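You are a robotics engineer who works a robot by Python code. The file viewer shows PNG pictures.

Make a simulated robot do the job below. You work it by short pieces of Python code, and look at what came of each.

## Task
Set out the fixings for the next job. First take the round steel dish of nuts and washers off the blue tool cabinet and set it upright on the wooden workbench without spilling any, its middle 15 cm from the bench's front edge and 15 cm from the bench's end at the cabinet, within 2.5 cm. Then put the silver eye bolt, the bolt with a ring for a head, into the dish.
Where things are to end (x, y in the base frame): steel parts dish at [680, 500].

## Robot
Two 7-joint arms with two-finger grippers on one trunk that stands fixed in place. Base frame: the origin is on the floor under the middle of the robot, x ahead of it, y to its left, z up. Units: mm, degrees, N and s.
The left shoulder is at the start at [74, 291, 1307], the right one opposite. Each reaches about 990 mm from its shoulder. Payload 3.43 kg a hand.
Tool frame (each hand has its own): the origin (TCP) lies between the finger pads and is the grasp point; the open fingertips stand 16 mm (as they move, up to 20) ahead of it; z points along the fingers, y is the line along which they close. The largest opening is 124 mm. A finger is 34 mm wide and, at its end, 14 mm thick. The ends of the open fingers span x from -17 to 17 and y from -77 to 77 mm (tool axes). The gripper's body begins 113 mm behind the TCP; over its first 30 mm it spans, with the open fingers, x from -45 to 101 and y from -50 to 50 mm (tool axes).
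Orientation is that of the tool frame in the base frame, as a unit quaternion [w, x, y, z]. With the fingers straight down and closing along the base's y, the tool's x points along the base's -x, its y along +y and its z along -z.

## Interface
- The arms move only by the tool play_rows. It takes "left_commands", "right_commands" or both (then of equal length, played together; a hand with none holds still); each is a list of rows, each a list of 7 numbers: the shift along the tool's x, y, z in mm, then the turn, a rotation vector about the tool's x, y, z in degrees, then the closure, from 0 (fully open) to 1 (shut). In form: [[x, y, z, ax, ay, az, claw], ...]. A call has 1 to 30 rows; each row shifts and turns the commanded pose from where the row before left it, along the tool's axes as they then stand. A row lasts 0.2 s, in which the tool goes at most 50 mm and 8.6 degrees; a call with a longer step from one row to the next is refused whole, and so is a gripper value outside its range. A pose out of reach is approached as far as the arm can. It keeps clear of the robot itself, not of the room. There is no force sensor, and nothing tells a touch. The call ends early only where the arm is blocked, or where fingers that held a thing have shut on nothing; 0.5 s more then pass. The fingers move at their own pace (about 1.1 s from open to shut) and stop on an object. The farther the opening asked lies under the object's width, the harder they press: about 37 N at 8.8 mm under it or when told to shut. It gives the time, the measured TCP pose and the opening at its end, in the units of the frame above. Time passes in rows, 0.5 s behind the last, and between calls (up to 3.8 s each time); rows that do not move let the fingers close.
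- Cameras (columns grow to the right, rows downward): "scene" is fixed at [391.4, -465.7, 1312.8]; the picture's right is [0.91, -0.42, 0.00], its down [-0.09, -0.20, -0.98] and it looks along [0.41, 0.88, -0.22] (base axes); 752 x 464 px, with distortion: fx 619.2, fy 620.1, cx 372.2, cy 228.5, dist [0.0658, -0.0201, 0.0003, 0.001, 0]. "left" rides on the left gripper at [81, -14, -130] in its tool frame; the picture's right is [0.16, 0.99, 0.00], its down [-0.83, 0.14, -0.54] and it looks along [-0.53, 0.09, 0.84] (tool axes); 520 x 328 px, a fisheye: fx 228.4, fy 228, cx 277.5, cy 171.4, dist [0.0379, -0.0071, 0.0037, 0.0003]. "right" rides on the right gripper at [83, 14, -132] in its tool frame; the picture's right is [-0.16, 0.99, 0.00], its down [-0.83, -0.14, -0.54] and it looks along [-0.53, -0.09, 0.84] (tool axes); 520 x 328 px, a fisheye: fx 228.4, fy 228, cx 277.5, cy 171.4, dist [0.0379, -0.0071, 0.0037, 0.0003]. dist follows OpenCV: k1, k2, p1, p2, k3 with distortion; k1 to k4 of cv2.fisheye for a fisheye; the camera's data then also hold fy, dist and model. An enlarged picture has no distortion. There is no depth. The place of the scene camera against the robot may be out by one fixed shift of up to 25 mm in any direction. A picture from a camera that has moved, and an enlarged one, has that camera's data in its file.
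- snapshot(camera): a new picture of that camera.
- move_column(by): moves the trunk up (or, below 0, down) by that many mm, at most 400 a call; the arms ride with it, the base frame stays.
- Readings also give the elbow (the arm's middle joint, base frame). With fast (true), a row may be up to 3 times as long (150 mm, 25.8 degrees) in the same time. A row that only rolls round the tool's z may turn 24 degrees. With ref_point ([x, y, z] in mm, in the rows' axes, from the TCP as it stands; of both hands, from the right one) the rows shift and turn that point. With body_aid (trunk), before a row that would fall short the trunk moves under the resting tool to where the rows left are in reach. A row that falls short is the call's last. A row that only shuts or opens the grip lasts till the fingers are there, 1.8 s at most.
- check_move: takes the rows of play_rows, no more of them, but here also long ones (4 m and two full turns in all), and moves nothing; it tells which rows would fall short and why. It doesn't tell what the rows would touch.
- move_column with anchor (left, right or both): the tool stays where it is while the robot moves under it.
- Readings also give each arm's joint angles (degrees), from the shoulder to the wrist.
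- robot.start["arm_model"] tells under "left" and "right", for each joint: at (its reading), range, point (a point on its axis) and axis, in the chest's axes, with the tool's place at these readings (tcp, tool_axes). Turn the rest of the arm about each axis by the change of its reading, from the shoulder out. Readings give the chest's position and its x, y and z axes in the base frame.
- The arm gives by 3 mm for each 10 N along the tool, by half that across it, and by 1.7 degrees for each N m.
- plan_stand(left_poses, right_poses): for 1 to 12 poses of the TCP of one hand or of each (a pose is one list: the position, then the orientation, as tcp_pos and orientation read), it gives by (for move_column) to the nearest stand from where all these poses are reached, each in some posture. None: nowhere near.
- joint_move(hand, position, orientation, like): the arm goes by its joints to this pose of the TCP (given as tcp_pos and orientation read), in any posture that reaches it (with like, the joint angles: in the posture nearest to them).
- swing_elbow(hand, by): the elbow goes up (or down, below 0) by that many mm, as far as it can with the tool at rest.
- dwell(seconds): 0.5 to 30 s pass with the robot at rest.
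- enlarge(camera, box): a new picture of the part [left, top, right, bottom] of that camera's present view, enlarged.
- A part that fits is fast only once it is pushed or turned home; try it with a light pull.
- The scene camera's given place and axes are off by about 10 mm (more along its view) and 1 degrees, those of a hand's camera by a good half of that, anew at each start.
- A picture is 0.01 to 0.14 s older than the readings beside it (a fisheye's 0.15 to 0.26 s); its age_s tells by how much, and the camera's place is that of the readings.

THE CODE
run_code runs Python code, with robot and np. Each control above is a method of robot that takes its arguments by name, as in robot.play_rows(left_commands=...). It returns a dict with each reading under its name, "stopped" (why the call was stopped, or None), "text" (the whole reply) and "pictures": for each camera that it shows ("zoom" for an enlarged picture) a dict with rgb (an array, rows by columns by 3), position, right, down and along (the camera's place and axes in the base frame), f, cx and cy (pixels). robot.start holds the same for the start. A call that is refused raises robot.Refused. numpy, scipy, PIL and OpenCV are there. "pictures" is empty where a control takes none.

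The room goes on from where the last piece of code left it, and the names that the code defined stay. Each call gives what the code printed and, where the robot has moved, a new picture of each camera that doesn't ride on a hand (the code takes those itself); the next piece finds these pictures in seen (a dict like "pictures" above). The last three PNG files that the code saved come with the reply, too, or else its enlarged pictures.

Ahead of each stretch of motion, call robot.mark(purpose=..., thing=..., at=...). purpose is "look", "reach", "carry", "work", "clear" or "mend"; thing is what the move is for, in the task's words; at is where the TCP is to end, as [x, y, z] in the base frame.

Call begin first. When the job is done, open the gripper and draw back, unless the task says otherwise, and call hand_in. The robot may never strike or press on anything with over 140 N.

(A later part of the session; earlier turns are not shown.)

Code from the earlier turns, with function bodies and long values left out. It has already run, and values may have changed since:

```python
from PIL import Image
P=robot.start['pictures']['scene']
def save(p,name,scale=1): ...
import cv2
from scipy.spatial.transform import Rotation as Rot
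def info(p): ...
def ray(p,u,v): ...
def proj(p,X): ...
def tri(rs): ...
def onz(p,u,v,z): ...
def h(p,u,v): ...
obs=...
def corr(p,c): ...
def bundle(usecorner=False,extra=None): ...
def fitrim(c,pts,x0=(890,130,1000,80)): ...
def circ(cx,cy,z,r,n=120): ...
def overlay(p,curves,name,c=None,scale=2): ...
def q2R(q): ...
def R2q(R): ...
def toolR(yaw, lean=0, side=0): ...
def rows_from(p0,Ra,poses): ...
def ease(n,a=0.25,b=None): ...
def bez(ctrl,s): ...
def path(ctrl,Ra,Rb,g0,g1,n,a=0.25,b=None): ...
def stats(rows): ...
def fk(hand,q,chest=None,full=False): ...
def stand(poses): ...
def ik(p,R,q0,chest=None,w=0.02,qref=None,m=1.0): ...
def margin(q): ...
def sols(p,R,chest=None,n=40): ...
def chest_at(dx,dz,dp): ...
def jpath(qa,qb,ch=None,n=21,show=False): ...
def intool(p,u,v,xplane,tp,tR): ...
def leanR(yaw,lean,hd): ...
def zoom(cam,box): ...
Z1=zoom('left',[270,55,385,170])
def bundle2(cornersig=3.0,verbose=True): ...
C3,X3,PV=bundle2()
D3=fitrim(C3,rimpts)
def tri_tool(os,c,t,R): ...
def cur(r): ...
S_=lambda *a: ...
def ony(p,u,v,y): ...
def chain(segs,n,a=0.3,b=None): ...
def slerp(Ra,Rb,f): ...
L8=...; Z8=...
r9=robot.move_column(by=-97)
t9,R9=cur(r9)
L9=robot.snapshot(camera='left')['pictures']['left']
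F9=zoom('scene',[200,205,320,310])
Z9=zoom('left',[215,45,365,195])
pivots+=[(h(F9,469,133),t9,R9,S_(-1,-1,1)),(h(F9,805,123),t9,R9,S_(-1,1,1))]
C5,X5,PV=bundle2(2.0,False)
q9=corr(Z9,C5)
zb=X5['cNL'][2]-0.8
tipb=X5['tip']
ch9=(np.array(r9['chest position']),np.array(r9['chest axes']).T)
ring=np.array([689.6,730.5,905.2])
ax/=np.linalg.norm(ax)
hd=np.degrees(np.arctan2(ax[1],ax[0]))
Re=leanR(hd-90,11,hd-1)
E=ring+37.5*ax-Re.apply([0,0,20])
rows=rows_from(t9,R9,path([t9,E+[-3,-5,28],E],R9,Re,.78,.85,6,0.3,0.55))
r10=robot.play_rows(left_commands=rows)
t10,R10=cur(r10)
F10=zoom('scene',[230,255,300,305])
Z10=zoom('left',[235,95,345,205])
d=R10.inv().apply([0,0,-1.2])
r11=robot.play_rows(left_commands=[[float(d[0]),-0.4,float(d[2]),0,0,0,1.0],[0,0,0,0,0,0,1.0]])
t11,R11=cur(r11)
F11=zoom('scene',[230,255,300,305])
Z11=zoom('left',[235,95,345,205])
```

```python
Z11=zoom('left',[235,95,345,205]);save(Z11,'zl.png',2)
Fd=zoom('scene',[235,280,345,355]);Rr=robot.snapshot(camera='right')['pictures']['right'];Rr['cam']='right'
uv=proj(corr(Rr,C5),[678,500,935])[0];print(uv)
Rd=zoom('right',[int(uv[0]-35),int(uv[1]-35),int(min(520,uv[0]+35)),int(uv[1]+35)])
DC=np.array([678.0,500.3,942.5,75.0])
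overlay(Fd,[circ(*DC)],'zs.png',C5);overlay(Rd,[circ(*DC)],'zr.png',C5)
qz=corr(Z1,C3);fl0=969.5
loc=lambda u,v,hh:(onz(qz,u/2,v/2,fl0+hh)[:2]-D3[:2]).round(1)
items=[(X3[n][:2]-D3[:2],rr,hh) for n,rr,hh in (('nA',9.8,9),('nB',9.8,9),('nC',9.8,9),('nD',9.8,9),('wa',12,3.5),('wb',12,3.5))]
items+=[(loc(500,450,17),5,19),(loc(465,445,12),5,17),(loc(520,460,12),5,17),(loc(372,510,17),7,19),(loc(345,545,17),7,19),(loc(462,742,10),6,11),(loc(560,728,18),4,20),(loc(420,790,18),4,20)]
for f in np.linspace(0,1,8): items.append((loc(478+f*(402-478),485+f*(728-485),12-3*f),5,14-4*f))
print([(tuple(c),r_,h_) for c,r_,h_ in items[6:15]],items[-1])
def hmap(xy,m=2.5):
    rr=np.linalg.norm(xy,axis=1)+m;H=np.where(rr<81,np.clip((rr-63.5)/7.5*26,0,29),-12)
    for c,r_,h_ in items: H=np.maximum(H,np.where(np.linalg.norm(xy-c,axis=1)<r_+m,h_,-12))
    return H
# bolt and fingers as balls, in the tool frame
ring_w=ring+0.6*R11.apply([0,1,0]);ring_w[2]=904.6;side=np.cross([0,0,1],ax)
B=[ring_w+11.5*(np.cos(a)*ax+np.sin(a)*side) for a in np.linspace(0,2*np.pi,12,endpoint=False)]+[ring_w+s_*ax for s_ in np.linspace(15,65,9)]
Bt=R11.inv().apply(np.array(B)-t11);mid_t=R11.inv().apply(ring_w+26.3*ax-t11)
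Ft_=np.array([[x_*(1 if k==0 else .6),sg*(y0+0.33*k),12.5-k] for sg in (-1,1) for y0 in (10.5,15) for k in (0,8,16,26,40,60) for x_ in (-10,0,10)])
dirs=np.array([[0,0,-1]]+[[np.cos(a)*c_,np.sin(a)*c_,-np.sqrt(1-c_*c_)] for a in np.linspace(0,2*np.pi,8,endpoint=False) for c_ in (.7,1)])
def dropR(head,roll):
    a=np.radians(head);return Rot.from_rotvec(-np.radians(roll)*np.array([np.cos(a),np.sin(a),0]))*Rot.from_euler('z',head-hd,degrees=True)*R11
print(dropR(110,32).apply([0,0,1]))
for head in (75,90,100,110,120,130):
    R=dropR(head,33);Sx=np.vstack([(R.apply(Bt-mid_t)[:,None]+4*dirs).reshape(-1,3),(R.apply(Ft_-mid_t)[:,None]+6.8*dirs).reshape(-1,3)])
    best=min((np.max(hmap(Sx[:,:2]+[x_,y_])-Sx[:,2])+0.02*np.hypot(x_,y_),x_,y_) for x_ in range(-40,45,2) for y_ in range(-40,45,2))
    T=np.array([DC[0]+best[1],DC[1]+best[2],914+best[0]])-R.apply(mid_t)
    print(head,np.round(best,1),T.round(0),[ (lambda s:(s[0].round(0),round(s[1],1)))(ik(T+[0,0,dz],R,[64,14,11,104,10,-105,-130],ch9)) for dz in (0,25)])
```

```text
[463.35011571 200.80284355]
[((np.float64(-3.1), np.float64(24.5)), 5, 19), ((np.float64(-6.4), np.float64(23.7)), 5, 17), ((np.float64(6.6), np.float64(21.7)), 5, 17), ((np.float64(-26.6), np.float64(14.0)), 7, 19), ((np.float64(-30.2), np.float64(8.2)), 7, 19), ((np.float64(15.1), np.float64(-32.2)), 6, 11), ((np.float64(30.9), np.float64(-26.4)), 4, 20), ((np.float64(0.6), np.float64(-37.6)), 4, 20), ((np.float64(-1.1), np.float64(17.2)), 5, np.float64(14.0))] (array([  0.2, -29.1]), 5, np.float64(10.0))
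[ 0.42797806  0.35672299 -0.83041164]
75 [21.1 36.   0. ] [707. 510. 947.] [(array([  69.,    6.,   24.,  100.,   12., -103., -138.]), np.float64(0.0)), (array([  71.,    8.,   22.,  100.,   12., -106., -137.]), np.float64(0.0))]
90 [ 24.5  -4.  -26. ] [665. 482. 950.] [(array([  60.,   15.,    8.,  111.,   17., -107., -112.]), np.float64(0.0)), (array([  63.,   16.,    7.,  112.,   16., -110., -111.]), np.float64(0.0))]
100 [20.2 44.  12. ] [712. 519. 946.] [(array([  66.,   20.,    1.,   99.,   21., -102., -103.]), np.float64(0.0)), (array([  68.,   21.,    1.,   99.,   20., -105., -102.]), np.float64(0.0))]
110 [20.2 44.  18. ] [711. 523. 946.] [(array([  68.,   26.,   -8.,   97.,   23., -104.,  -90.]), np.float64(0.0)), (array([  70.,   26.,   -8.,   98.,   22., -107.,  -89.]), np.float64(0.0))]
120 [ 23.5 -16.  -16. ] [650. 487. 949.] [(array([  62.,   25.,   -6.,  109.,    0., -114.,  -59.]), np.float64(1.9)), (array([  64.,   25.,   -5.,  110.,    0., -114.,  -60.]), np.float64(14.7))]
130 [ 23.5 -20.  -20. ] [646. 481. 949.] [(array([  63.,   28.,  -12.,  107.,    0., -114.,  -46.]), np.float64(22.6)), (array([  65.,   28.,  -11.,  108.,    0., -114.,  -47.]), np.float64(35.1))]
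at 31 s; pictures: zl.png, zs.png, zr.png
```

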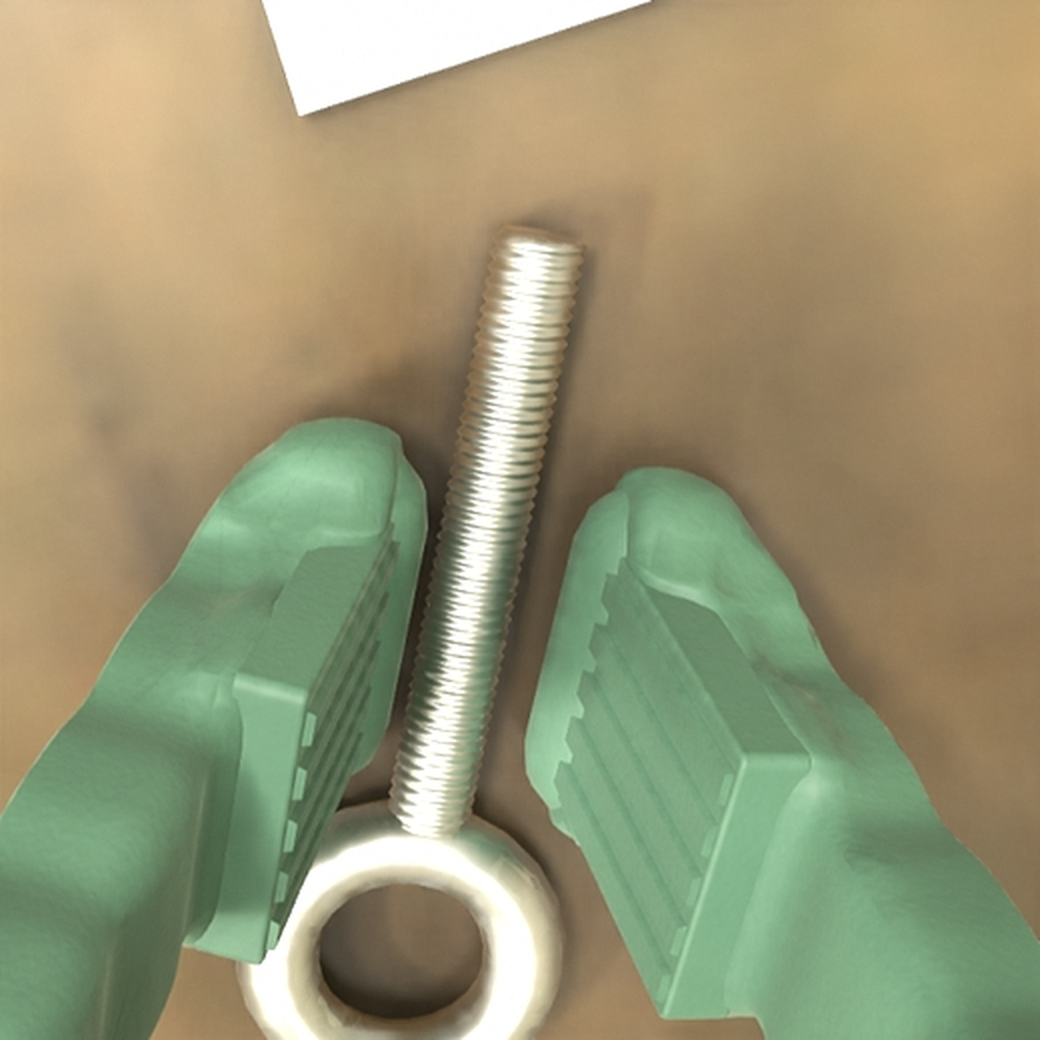

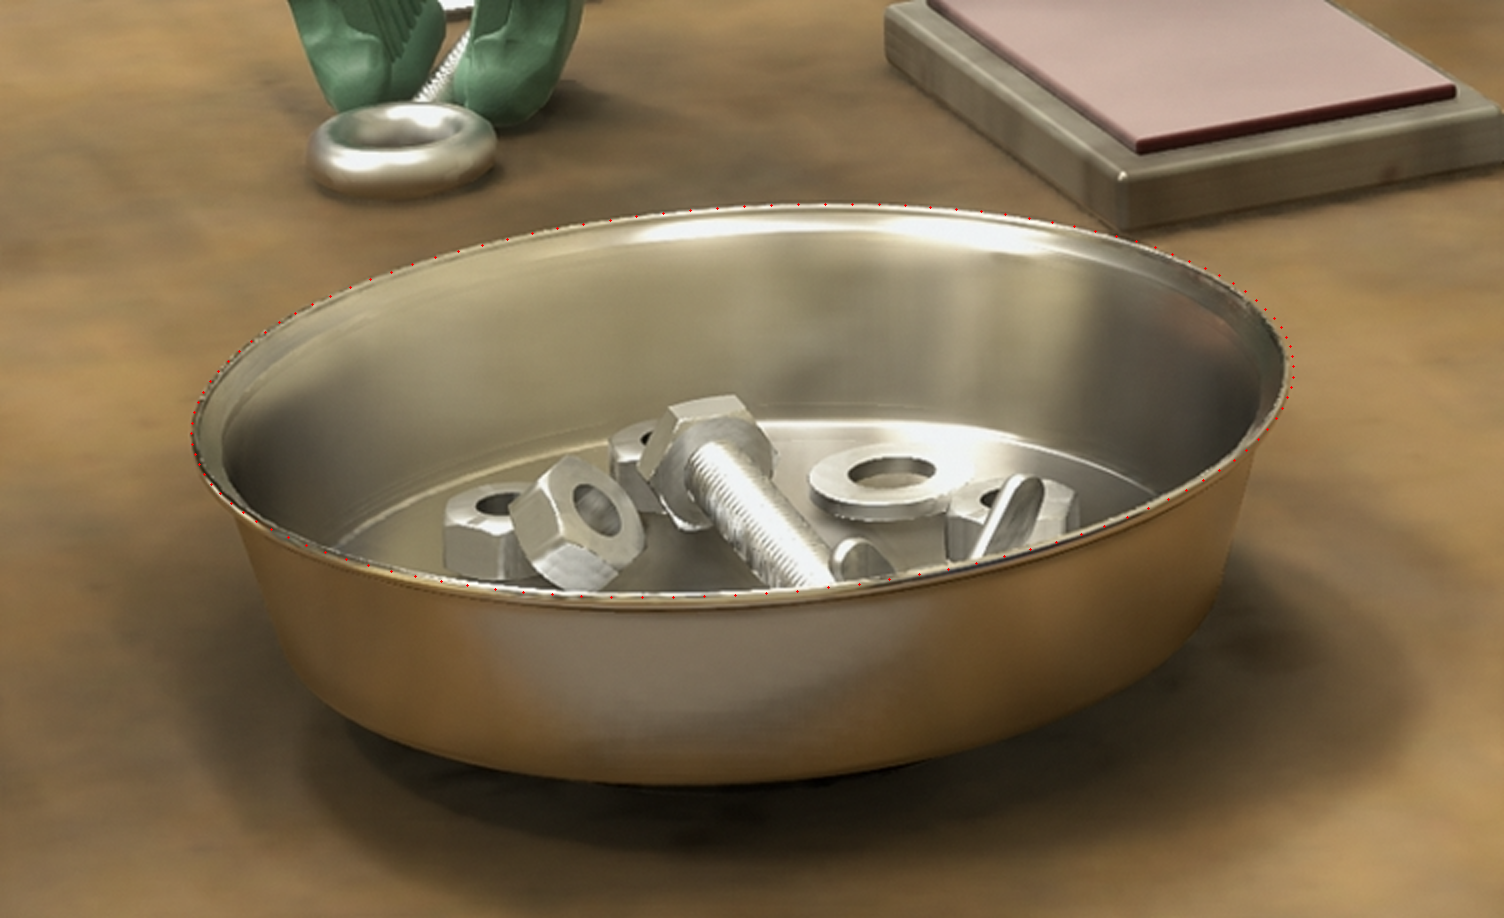

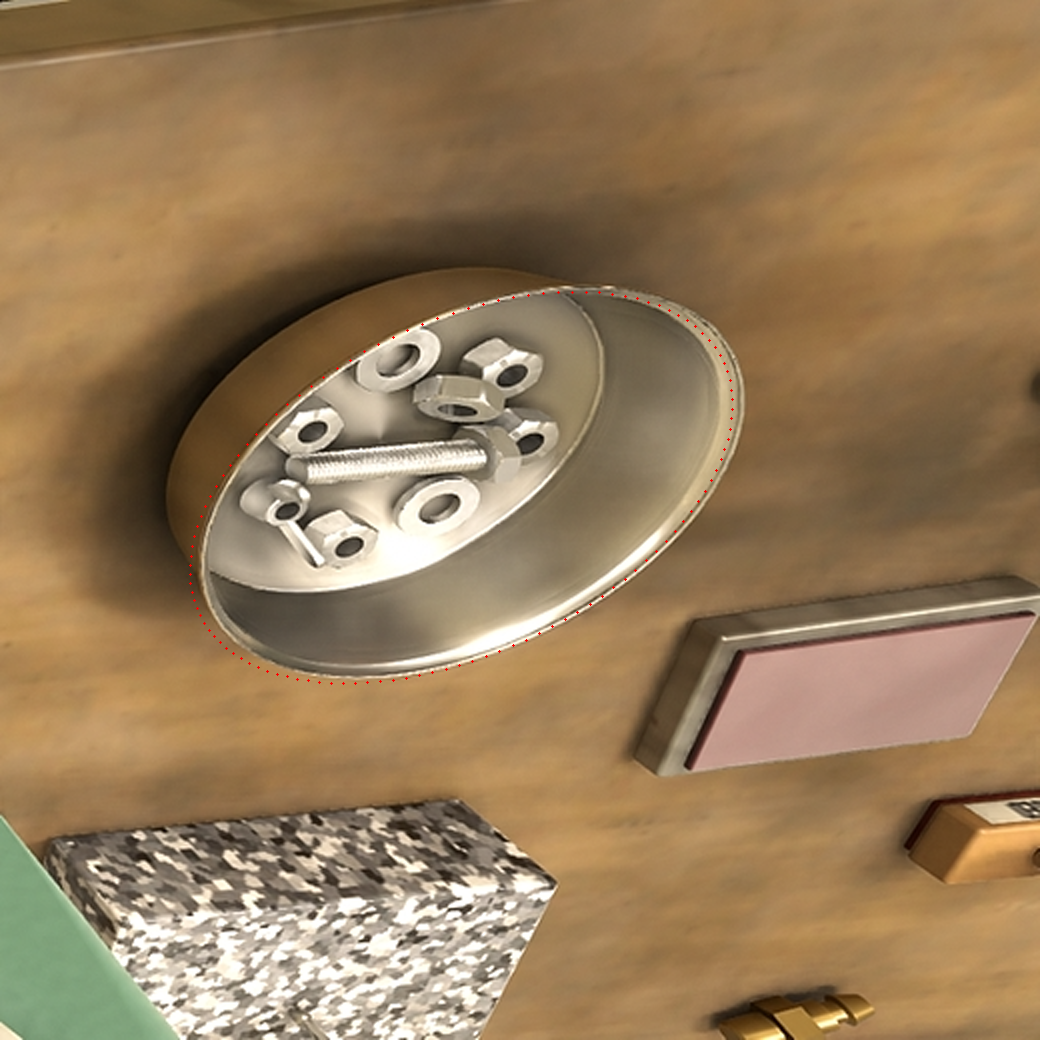

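```python
opts=[]
for head in (85,95,105,115):
    R=dropR(head,30);Bw=R.apply(Bt-mid_t);Sx=np.vstack([(Bw[:,None]+4*dirs).reshape(-1,3),(R.apply(Ft_-mid_t)[:,None]+6.8*dirs).reshape(-1,3)])
    best=min((np.max(hmap(Sx[:,:2]+[x_,y_])-Sx[:,2]),x_,y_,head) for x_ in range(10,45) for y_ in range(-10,35) if np.linalg.norm(Bw[:,:2]+[x_,y_],axis=1).max()+4<62.5)
    opts.append(best);print(best)
hh,x_,y_,head=min(opts);Rd_=dropR(head,30)
T=np.array([DC[0]+x_,DC[1]+1+y_,914+hh+1])-Rd_.apply(mid_t);Hh=T+[0,0,22];print(T)
pts,s=chain([[t11,t11+[-8,-12,85],Hh+[0,70,45],Hh]],13,0.4,0.3)
fr=np.clip((s-15)/(s[-1]-15),0,1);fr=0.5*fr+0.5*np.clip((np.arange(13)-1.5)/10.5,0,1)
ps=[(p,slerp(R11,Rd_,f),1.0) for p,f in zip(pts,fr)]
q=np.array(r11['left_joint angles'])
for p,R,g in ps:
    q,e=ik(p,R,q,ch9,m=2);print(p.round(0),q.round(0),round(e,1),'lowest',round((p+R.apply(Bt))[:,2].min()-4))
rows=rows_from(t11,R11,ps);stats(rows)
ck=robot.check_move(left_commands=rows_from(t11,R11,ps+[(T,Rd_,1.0)]));print(ck['text'])
if 'every row' in ck['text']:
    robot.mark(purpose='carry',thing='silver eye bolt',at=[float(v) for v in T])
    r12=robot.play_rows(left_commands=rows);print(r12['text'])
    t12,R12=cur(r12)
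    F12=zoom('scene',[235,255,355,350]);Z12=zoom('left',[195,60,385,250])
    overlay(F12,[t12+R12.apply(Bt),T+Rd_.apply(Bt)],'zs.png',C5);overlay(Z12,[t12+R12.apply(Bt),T+Rd_.apply(Bt),circ(*DC)],'zl.png',C5)
```

```text
(np.float64(24.0), 28, -10, 85)
(np.float64(24.039340316816016), 24, -10, 95)
(np.float64(24.943858794443642), 21, -10, 105)
(np.float64(24.979646071760524), 20, -6, 115)
[698.4570222  500.00381125 951.31322908]
[706. 760. 923.] [ 105.   38.    6.   21.  -25.  -87. -132.] 0.0 lowest 904
[705. 757. 932.] [ 105.   38.    7.   24.  -27.  -90. -130.] 0.0 lowest 914
[703. 749. 947.] [ 101.   37.   13.   32.  -31.  -95. -126.] 0.0 lowest 928
[702. 733. 964.] [  97.   34.   20.   43.  -33. -101. -123.] 0.0 lowest 944
[701. 707. 980.] [  93.   30.   27.   54.  -33. -107. -120.] 0.0 lowest 959
[700. 673. 991.] [  91.   24.   31.   65.  -33. -111. -118.] 0.0 lowest 970
[699. 639. 997.] [  86.   21.   26.   76.  -14. -113. -128.] 0.1 lowest 975
[699. 603. 998.] [  81.   20.   20.   83.   -0. -113. -132.] 4.9 lowest 976
[698. 568. 996.] [  78.   17.   20.   90.    0. -113. -127.] 5.6 lowest 973
[698. 537. 989.] [  75.   14.   19.   95.    0. -113. -122.] 1.1 lowest 967
[698. 516. 982.] [  73.   12.   17.   99.    1. -112. -118.] 0.0 lowest 959
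[698. 504. 976.] [  71.   11.   16.  101.    3. -110. -116.] 0.0 lowest 953
[698. 500. 973.] [  69.   11.   16.  102.    3. -109. -114.] 0.0 lowest 951
13 rows; max step 35.3 4.2
every row is in reach
clock: 33.9
left_tcp_pos: [697.8, 499.7, 972.6]
left_orientation: [0.131, 0.691, 0.669, 0.241]
left_width: 6.6
left_joint angles: [72.8, 3.9, 28.6, 101.8, -25.2, -109.5, -99.6]
left_elbow: [360.2, 329.3, 934.9]
right_tcp_pos: [366.7, 32.1, 1203.3]
right_orientation: [-0.042, 0.0, 0.999, 0.001]
right_width: 123.5
right_joint angles: [169.6, 0.0, -85.6, 98.4, -83.7, 51.6, -166.4]
right_elbow: [353.3, -259.5, 1492.9]
left joints allow a turn about the tool's z of: [90.0, -310.0]
trunk travel left (down, up): [-365.0, 226.0]
chest position: [74.4, -0.1, 1222.0]
chest axes: [[0.8421, -0.0001, -0.5394], [0.0, 1.0, -0.0001], [0.5394, 0.0001, 0.8421]]
at 34 s; pictures: scene, zs.png, zl.png
```

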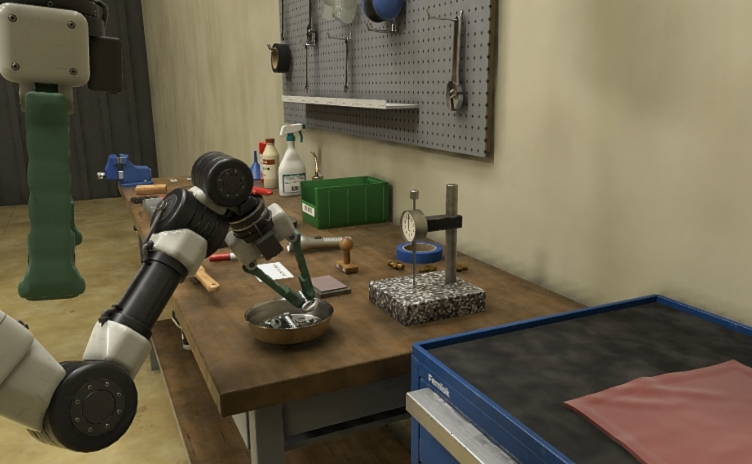

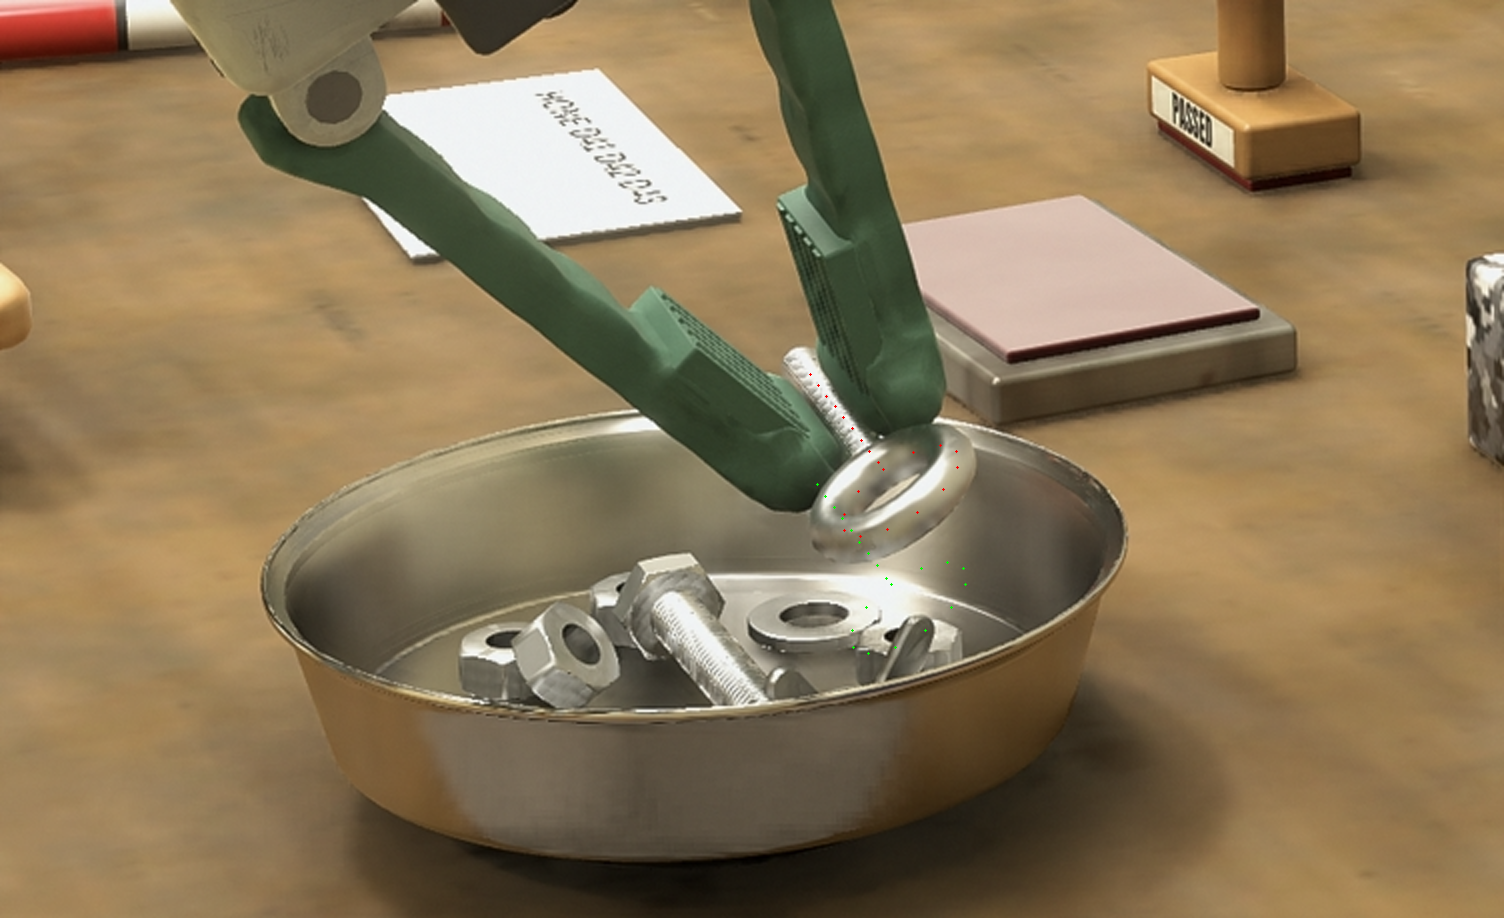

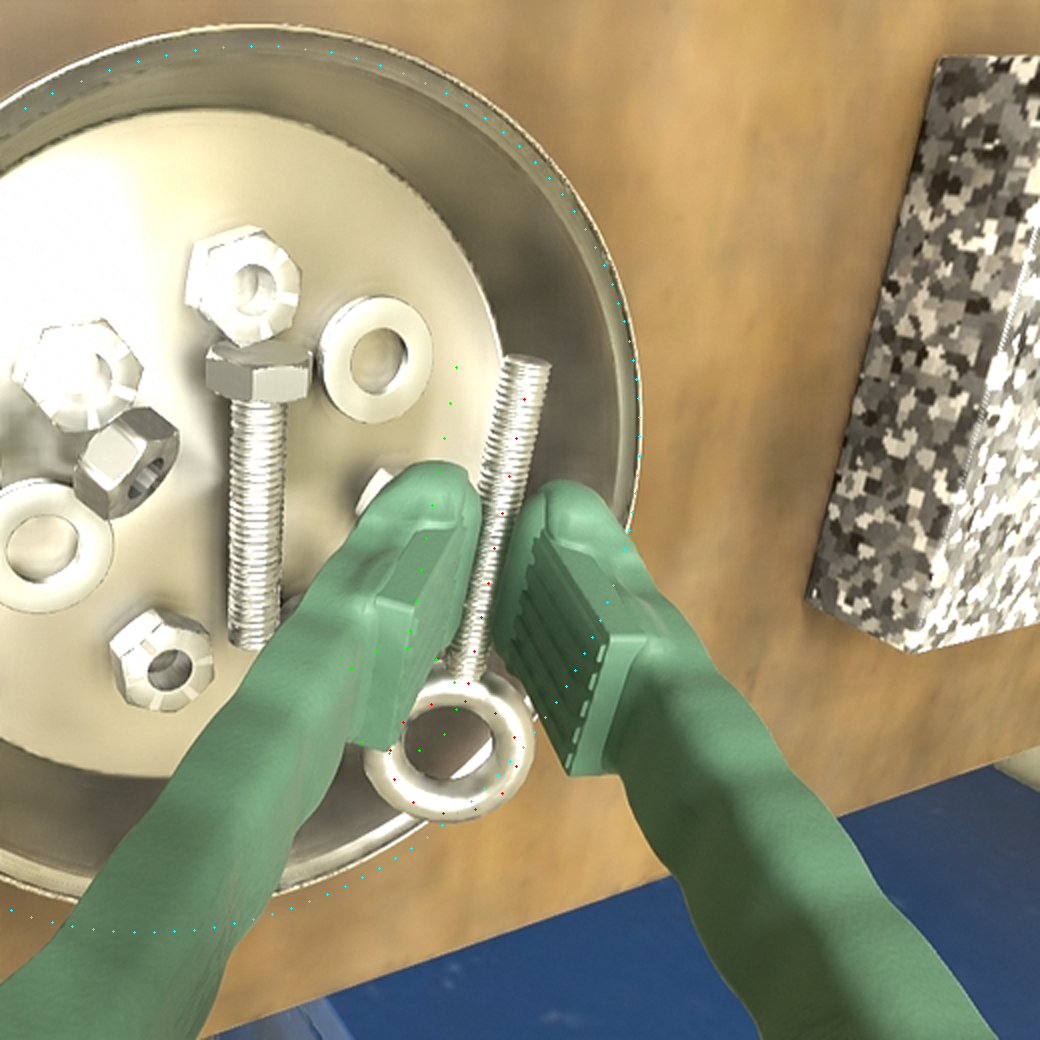

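```python
rim12=[(F12,[(u/2-.25,v/2-.25) for u,v in [(261,585),(300,518),(400,462),(520,428),(620,411),(1030,441),(1100,485),(1128,540),(1090,605),(980,667),(800,708),(620,718),(450,701),(320,655)]]),
(Z12,[(u/2-.25,v/2-.25) for u,v in [(0,100),(120,42),(250,24),(400,50),(520,128),(600,245),(642,400),(630,530),(400,838),(290,888),(50,897)]])]
D12=fitrim(C5,rim12,(680,500,942,75))
print('hex head top',tri([ray(corr(F12,C5),668/2,560/2),ray(corr(Z12,C5),250/2,385/2)]))
print('washer',tri([ray(corr(F12,C5),814/2,611/2),ray(corr(Z12,C5),379/2,360/2)]))
for head in (85,95,105,115,125):
    R=dropR(head,30);Bw=R.apply(Bt-mid_t);Sx=np.vstack([(Bw[:,None]+4*dirs).reshape(-1,3),(R.apply(Ft_-mid_t)[:,None]+6.8*dirs).reshape(-1,3)])
    Bf=(dropR(head,0).apply(Bt-mid_t)[:,None]+4*dirs).reshape(-1,3)
    c_=[(round(np.max(hmap(Sx[:,:2]+[x_,y_],2)-Sx[:,2]),1),x_,y_,head) for x_ in range(10,45) for y_ in range(-10,35) if np.linalg.norm(Bf[:,:2]+[x_,y_],axis=1).max()<64 and np.max(hmap(Bf[:,:2]+[x_,y_],0)-Bf[:,2])<15]
    print(min(c_) if c_ else None)
```

```text
[678.9 503.2 940.9  75.3] 0.94
hex head top (array([677.6, 525.3, 930.3]), [2.2, 2.2])
washer (array([706.8, 526.1, 916.4]), [0.2, 0.2])
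(np.float64(25.0), 33, 2, 85)
(np.float64(27.8), 30, -3, 95)
(np.float64(21.3), 40, 13, 105)
(np.float64(23.2), 37, 20, 115)
(np.float64(27.7), 30, 27, 125)
at 34 s; pictures: none, as the robot has not moved
```

```python
T=np.array([D12[0]+33,D12[1]+2.5,913.2+24.5])-R12.apply(mid_t);print(T)
ps=path([t12,T+[0,0,16],T],R12,R12,1,1,5,0.3,0.5)
rows=rows_from(t12,R12,ps)+[[0,0,0,0,0,0,1.0],[0,0,0,0,0,0,0.87]];stats(rows)
robot.mark(purpose='carry',thing='silver eye bolt',at=[float(v) for v in T])
r13=robot.play_rows(left_commands=rows);print(r13['text'])
t13,R13=cur(r13)
F13=zoom('scene',[235,265,355,355]);Z13=zoom('left',[175,60,385,250]);save(F13,'zs.png',2);save(Z13,'zl.png',2)
```

```text
[704.43627075 514.42207324 949.99646998]
7 rows; max step 9.4 0.0
clock: 35.8
left_tcp_pos: [706.4, 513.5, 948.8]
left_orientation: [0.131, 0.691, 0.668, 0.241]
left_width: 15.9
left_joint angles: [71.4, 5.0, 29.5, 98.8, -25.5, -105.5, -99.8]
left_elbow: [350.8, 343.8, 930.4]
right_tcp_pos: [366.6, 32.0, 1203.3]
right_orientation: [-0.042, 0.0, 0.999, 0.001]
right_width: 123.5
right_joint angles: [169.6, 0.0, -85.6, 98.4, -83.7, 51.6, -166.4]
right_elbow: [353.3, -259.5, 1492.9]
left joints allow a turn about the tool's z of: [100.0, -330.0]
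trunk travel left (down, up): [-365.0, 226.0]
chest position: [74.4, -0.2, 1222.0]
chest axes: [[0.8421, 0.0, -0.5394], [0.0, 1.0, 0.0], [0.5394, 0.0, 0.8421]]
at 36 s; pictures: scene, zs.png, zl.png
```

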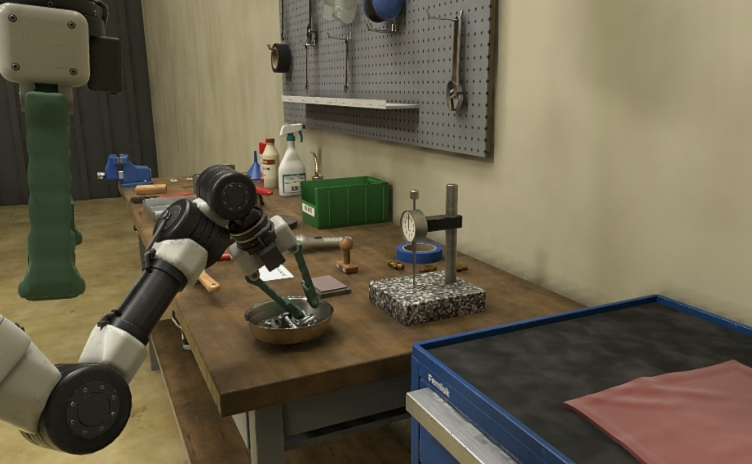

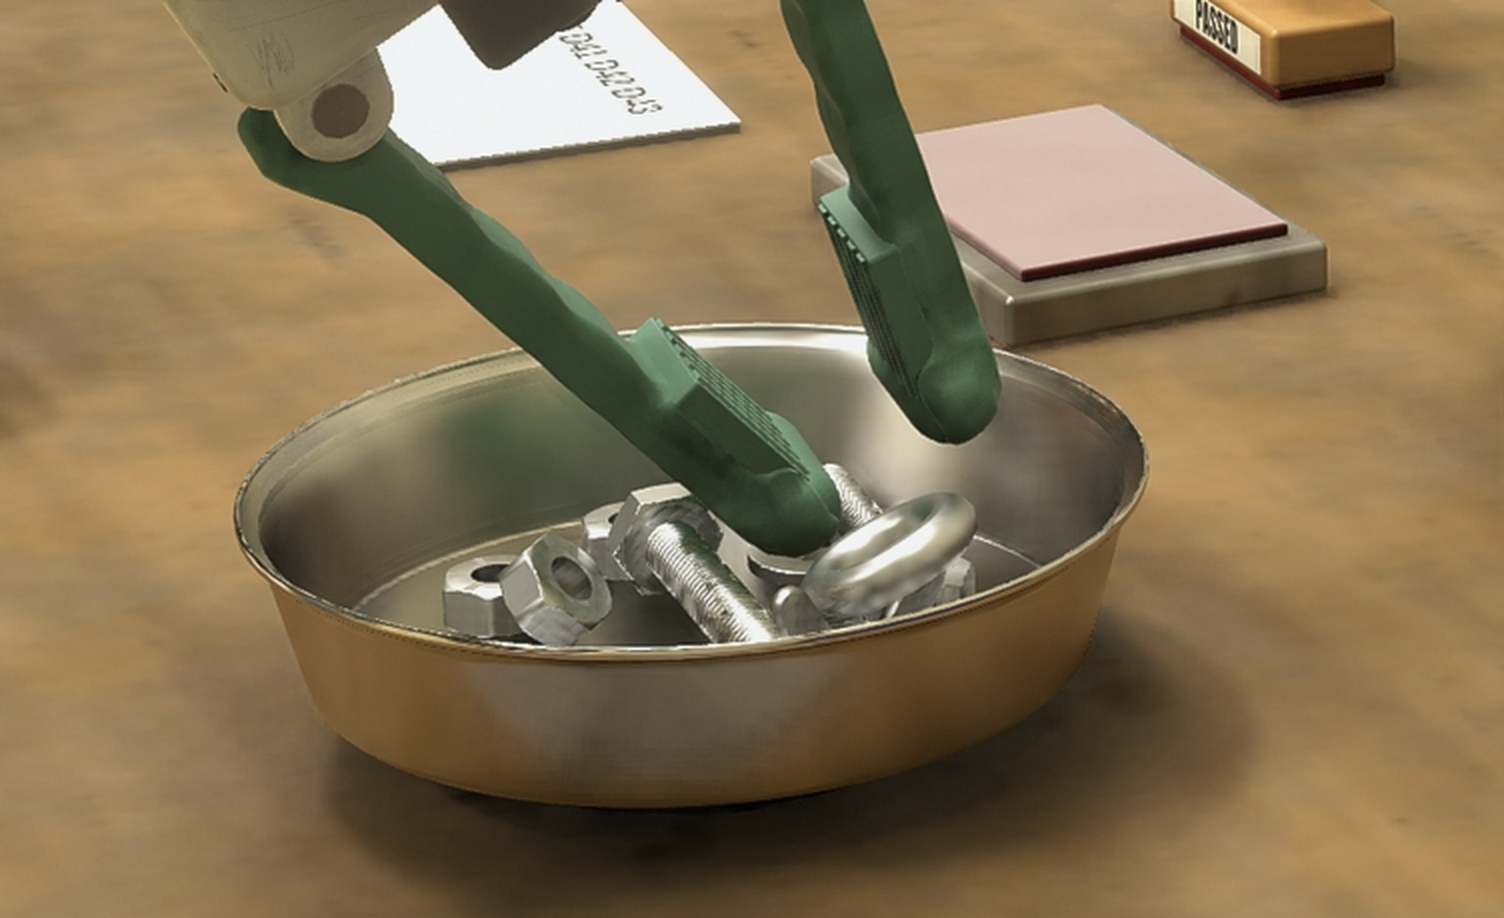

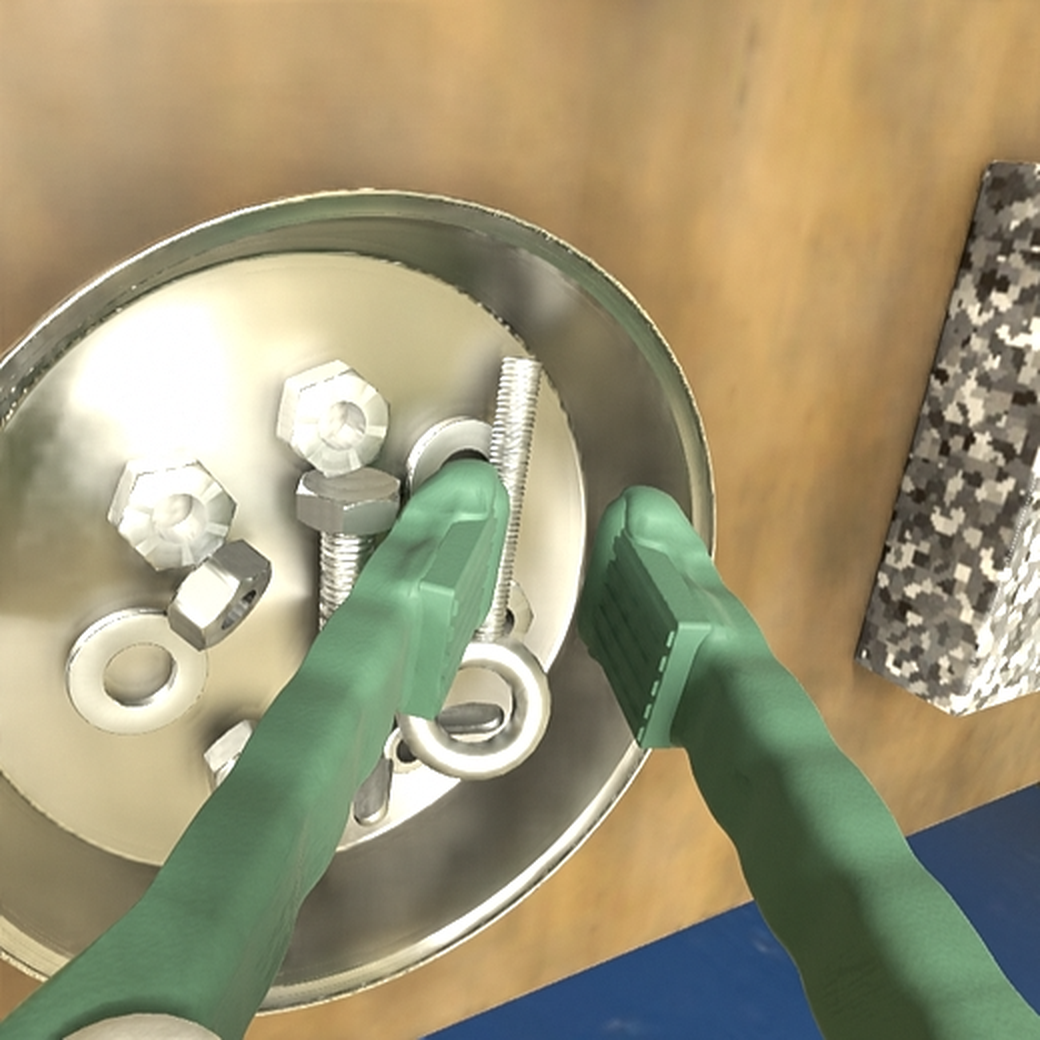

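```python
End=np.array([615,490,1085.]);Rend=dropR(92,56)
pts,s=chain([[t13,t13+[-22,-2,70],End]],9,0.35,0.35)
ps=[(p,slerp(R13,Rend,(si-4)/(s[-1]-4)),float(np.interp(si,[30,s[-1]],[0.87,0.0]))) for p,si in zip(pts,s)]
q=np.array(r13['left_joint angles'])
for p,R,g in ps:
    q,e=ik(p,R,q,ch9,m=2);print(p.round(0),q.round(0),round(e,1),round(g,2),(p+R.apply([-10,-(62*(1-g)+8),13])-[0,0,7]).round(0))
rows=rows_from(t13,R13,ps);stats(rows)
ck=robot.check_move(left_commands=rows);print(ck['text'])
if 'every row' in ck['text']:
    robot.mark(purpose='clear',thing='silver eye bolt',at=[float(v) for v in End])
    r14=robot.play_rows(left_commands=rows);print(r14['text'])
    F14=zoom('scene',[235,280,345,355]);L14=robot.snapshot(camera='left')['pictures']['left'];L14['cam']='left'
    uv=proj(corr(L14,C5),[679,503,930])[0]
    Z14=zoom('left',[int(uv[0]-65),int(max(0,uv[1]-65)),int(uv[0]+65),int(uv[1]+65)])
    overlay(F14,[circ(*D12)],'zs.png',C5);overlay(Z14,[circ(*D12)],'zl.png',C5);save(L14,'l1.png',2)
```

```text
[705. 513. 953.] [  72.    5.   29.   99.  -25. -106. -100.] 0.0 0.87 [698. 506. 925.]
[700. 513. 966.] [  72.    4.   30.  102.  -25. -106. -100.] 0.0 0.87 [694. 506. 938.]
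[691. 511. 987.] [  72.    2.   32.  106.  -25. -106. -101.] 0.0 0.8 [683. 504. 956.]
[ 677.  508. 1011.] [  71.   -0.   34.  112.  -24. -107. -102.] 0.0 0.62 [662. 501. 973.]
[ 661.  503. 1034.] [  71.   -3.   35.  118.  -23. -107. -104.] 0.0 0.44 [641. 497. 987.]
[ 643.  498. 1056.] [  71.   -5.   37.  124.  -22. -107. -106.] 0.0 0.26 [619. 491. 999.]
[ 628.  494. 1073.] [  71.   -7.   38.  129.  -21. -107. -108.] 0.0 0.11 [ 602.  486. 1006.]
[ 618.  491. 1082.] [  71.   -9.   39.  132.  -20. -106. -109.] 0.0 0.03 [ 592.  483. 1010.]
[ 615.  490. 1085.] [  71.   -9.   39.  132.  -20. -106. -109.] 0.0 0.0 [ 589.  481. 1012.]
9 rows; max step 28.6 4.7
every row is in reach
clock: 38.8
left_tcp_pos: [613.6, 491.1, 1086.9]
left_orientation: [0.265, 0.578, 0.664, 0.394]
left_width: 123.4
left_joint angles: [64.8, 1.1, 27.1, 132.7, -0.2, -106.7, -112.8]
left_elbow: [319.5, 309.5, 897.9]
right_tcp_pos: [366.7, 32.1, 1203.3]
right_orientation: [-0.042, 0.0, 0.999, 0.001]
right_width: 123.5
right_joint angles: [169.5, 0.0, -85.6, 98.4, -83.6, 51.6, -166.4]
right_elbow: [353.3, -259.5, 1492.9]
left joints allow a turn about the tool's z of: [60.0, -290.0]
trunk travel left (down, up): [-365.0, 226.0]
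chest position: [74.4, -0.1, 1222.2]
chest axes: [[0.8422, 0.0, -0.5392], [0.0, 1.0, -0.0001], [0.5392, 0.0001, 0.8422]]
at 39 s; pictures: scene, zs.png, zl.png, l1.png
```

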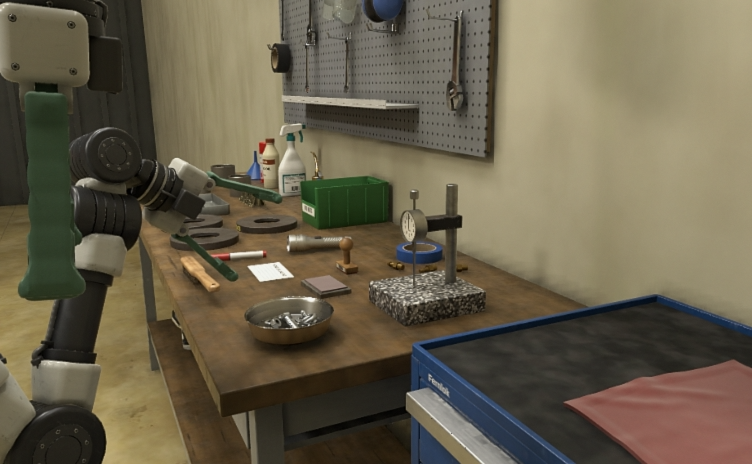

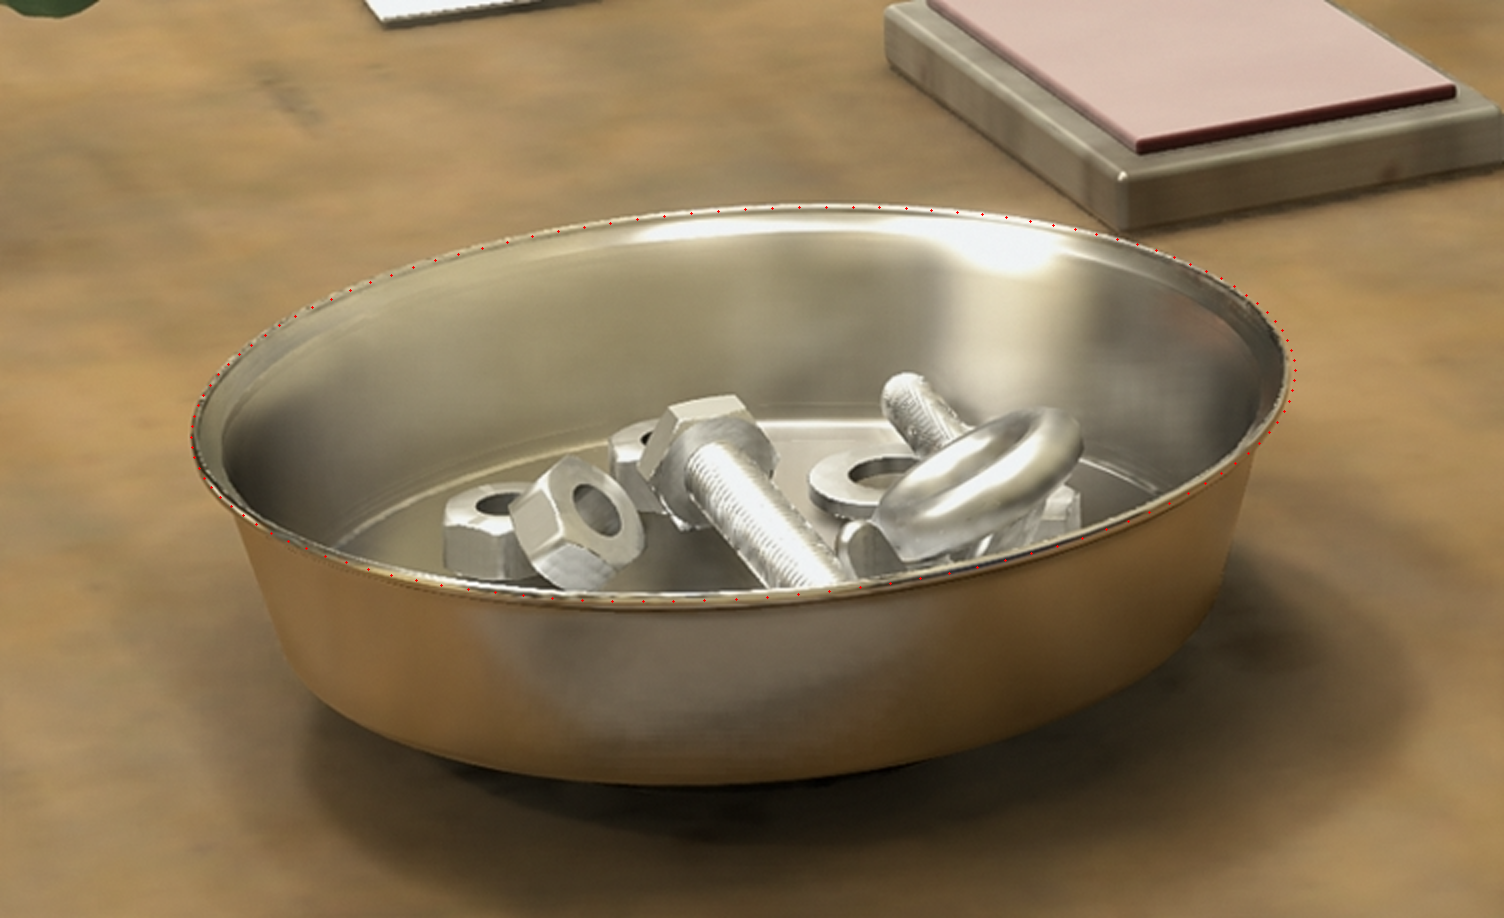

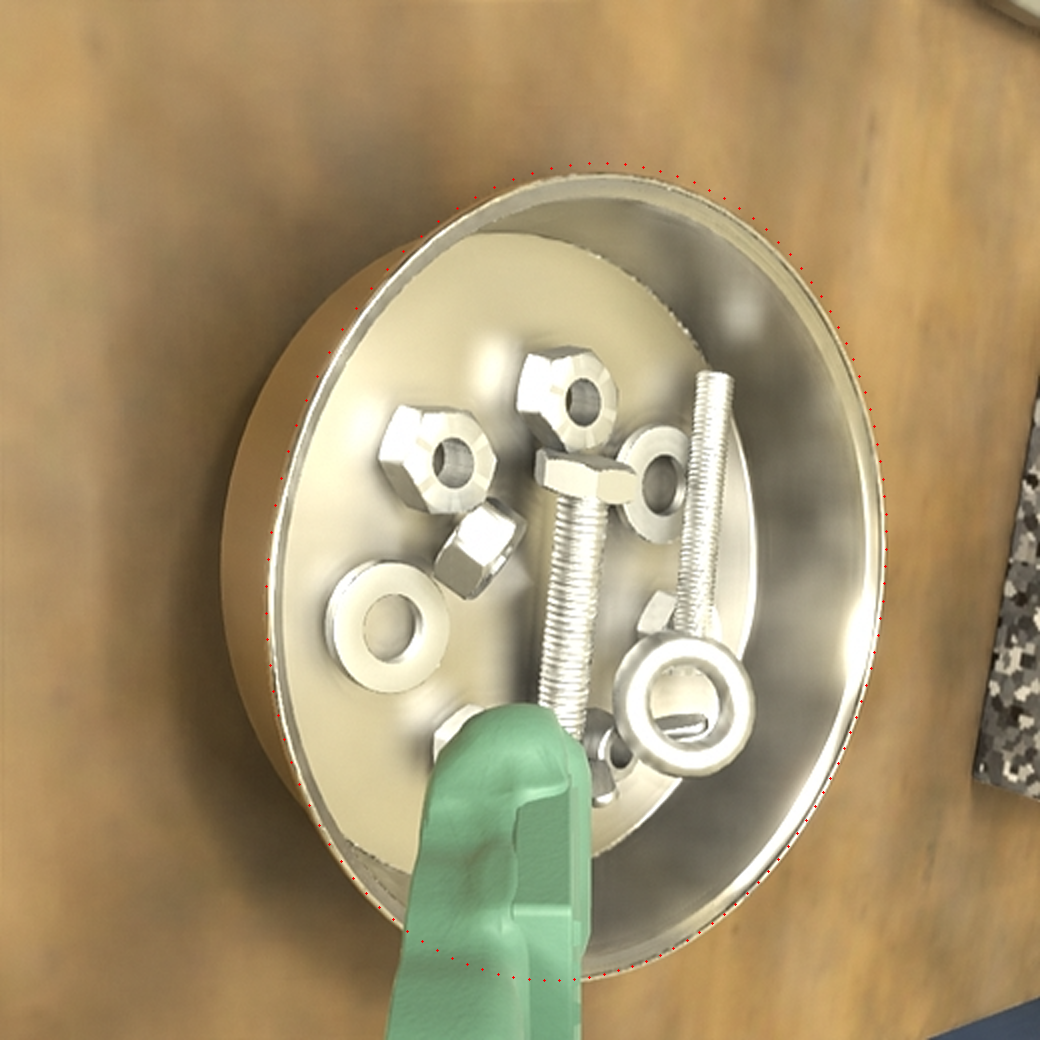

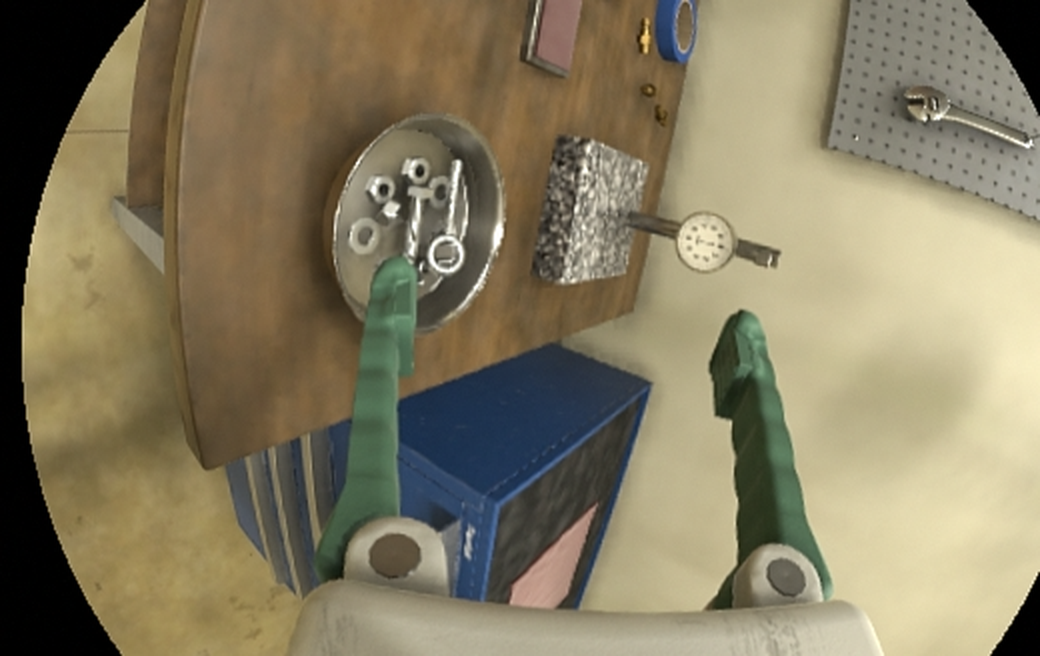

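```python
print('ring',tri([ray(corr(F14,C5),978/2,482/2),ray(corr(Z14,C5),683/2,704/2)]))
print('tip',tri([ray(corr(F14,C5),906/2,402/2),ray(corr(Z14,C5),715/2,374/2)]))
qq=corr(L14,C5)
print('front edge',[onz(qq,u/2,v/2,900.5)[:2] for u,v in ((188,100),(179,250),(190,390),(207,469))])
print('end edge',[onz(qq,u/2,v/2,900.5)[:2] for u,v in ((300,436),(480,368),(600,323))])
print('dish',D12.round(1))
a=np.array(P['rgb']).astype(float);b=np.array(seen['scene']['rgb']).astype(float)
d=np.abs(cv2.GaussianBlur(a,(3,3),0)-cv2.GaussianBlur(b,(3,3),0)*np.median(a[:,500:]/np.maximum(b[:,500:],1))).max(2)
Image.fromarray(np.clip(d*4,0,255).astype(np.uint8)).resize((1504,928)).save('diff.png')
```

```text
ring (array([704.3, 481.5, 930.2]), [0.2, 0.2])
tip (array([716.5, 548.4, 917.2]), [0.2, 0.2])
front edge [array([530.5, 566.9]), array([529.7, 491.1]), array([529. , 410.7]), array([530.2, 354.1])]
end edge [array([602.5, 352.7]), array([804.5, 353.7]), array([1081.5,  354.7])]
dish [678.9 503.2 940.9  75.3]
at 39 s; pictures: diff.png
```

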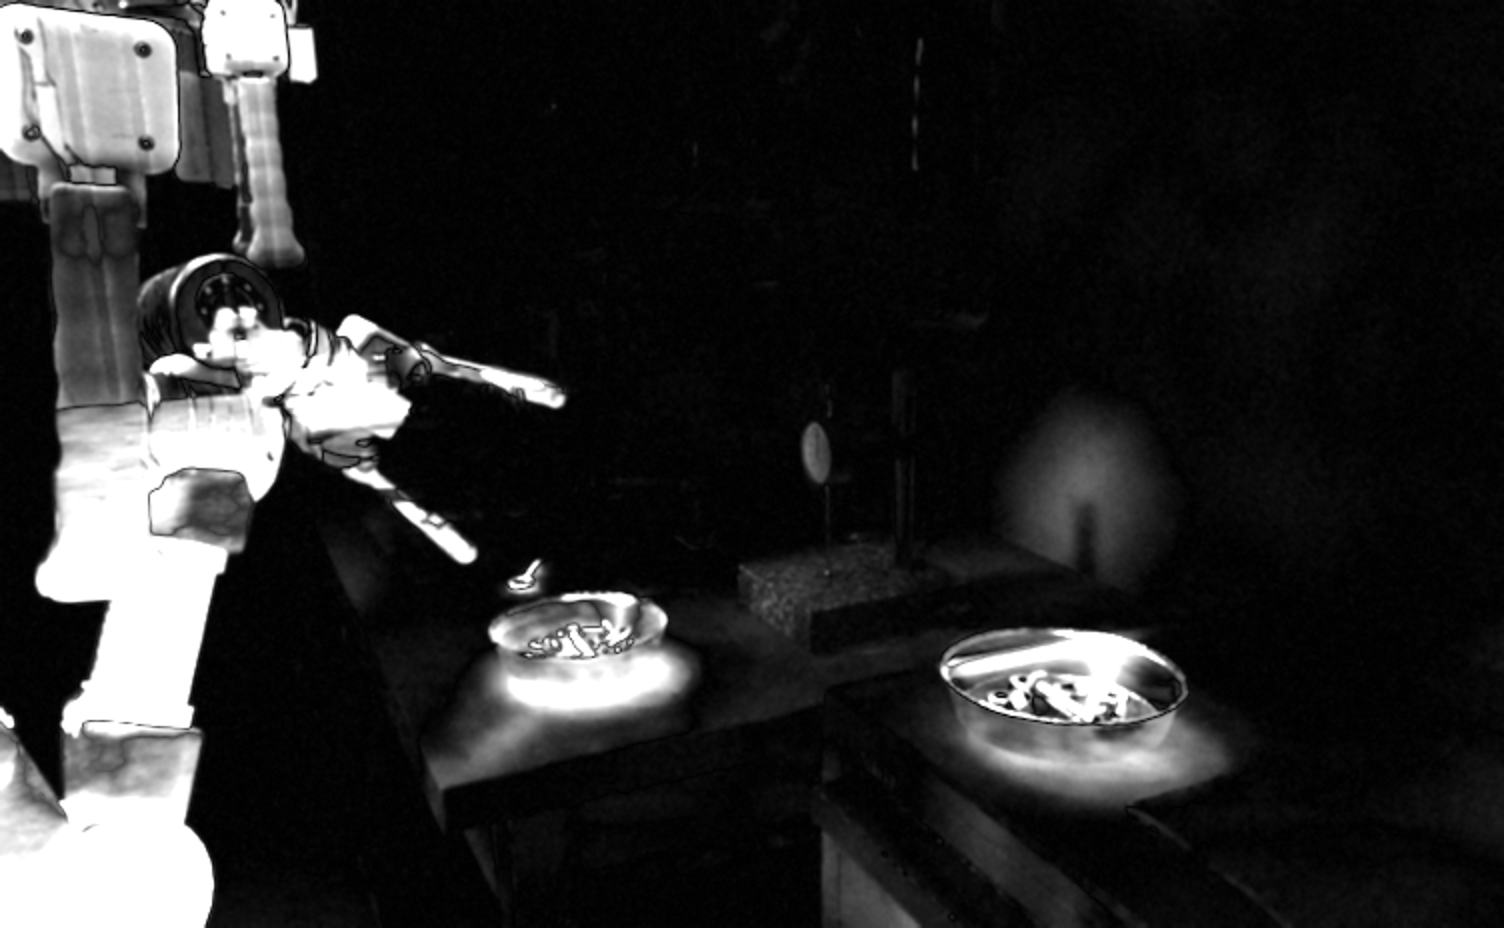

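Request:
hand_in()

```text
Handed in.
```

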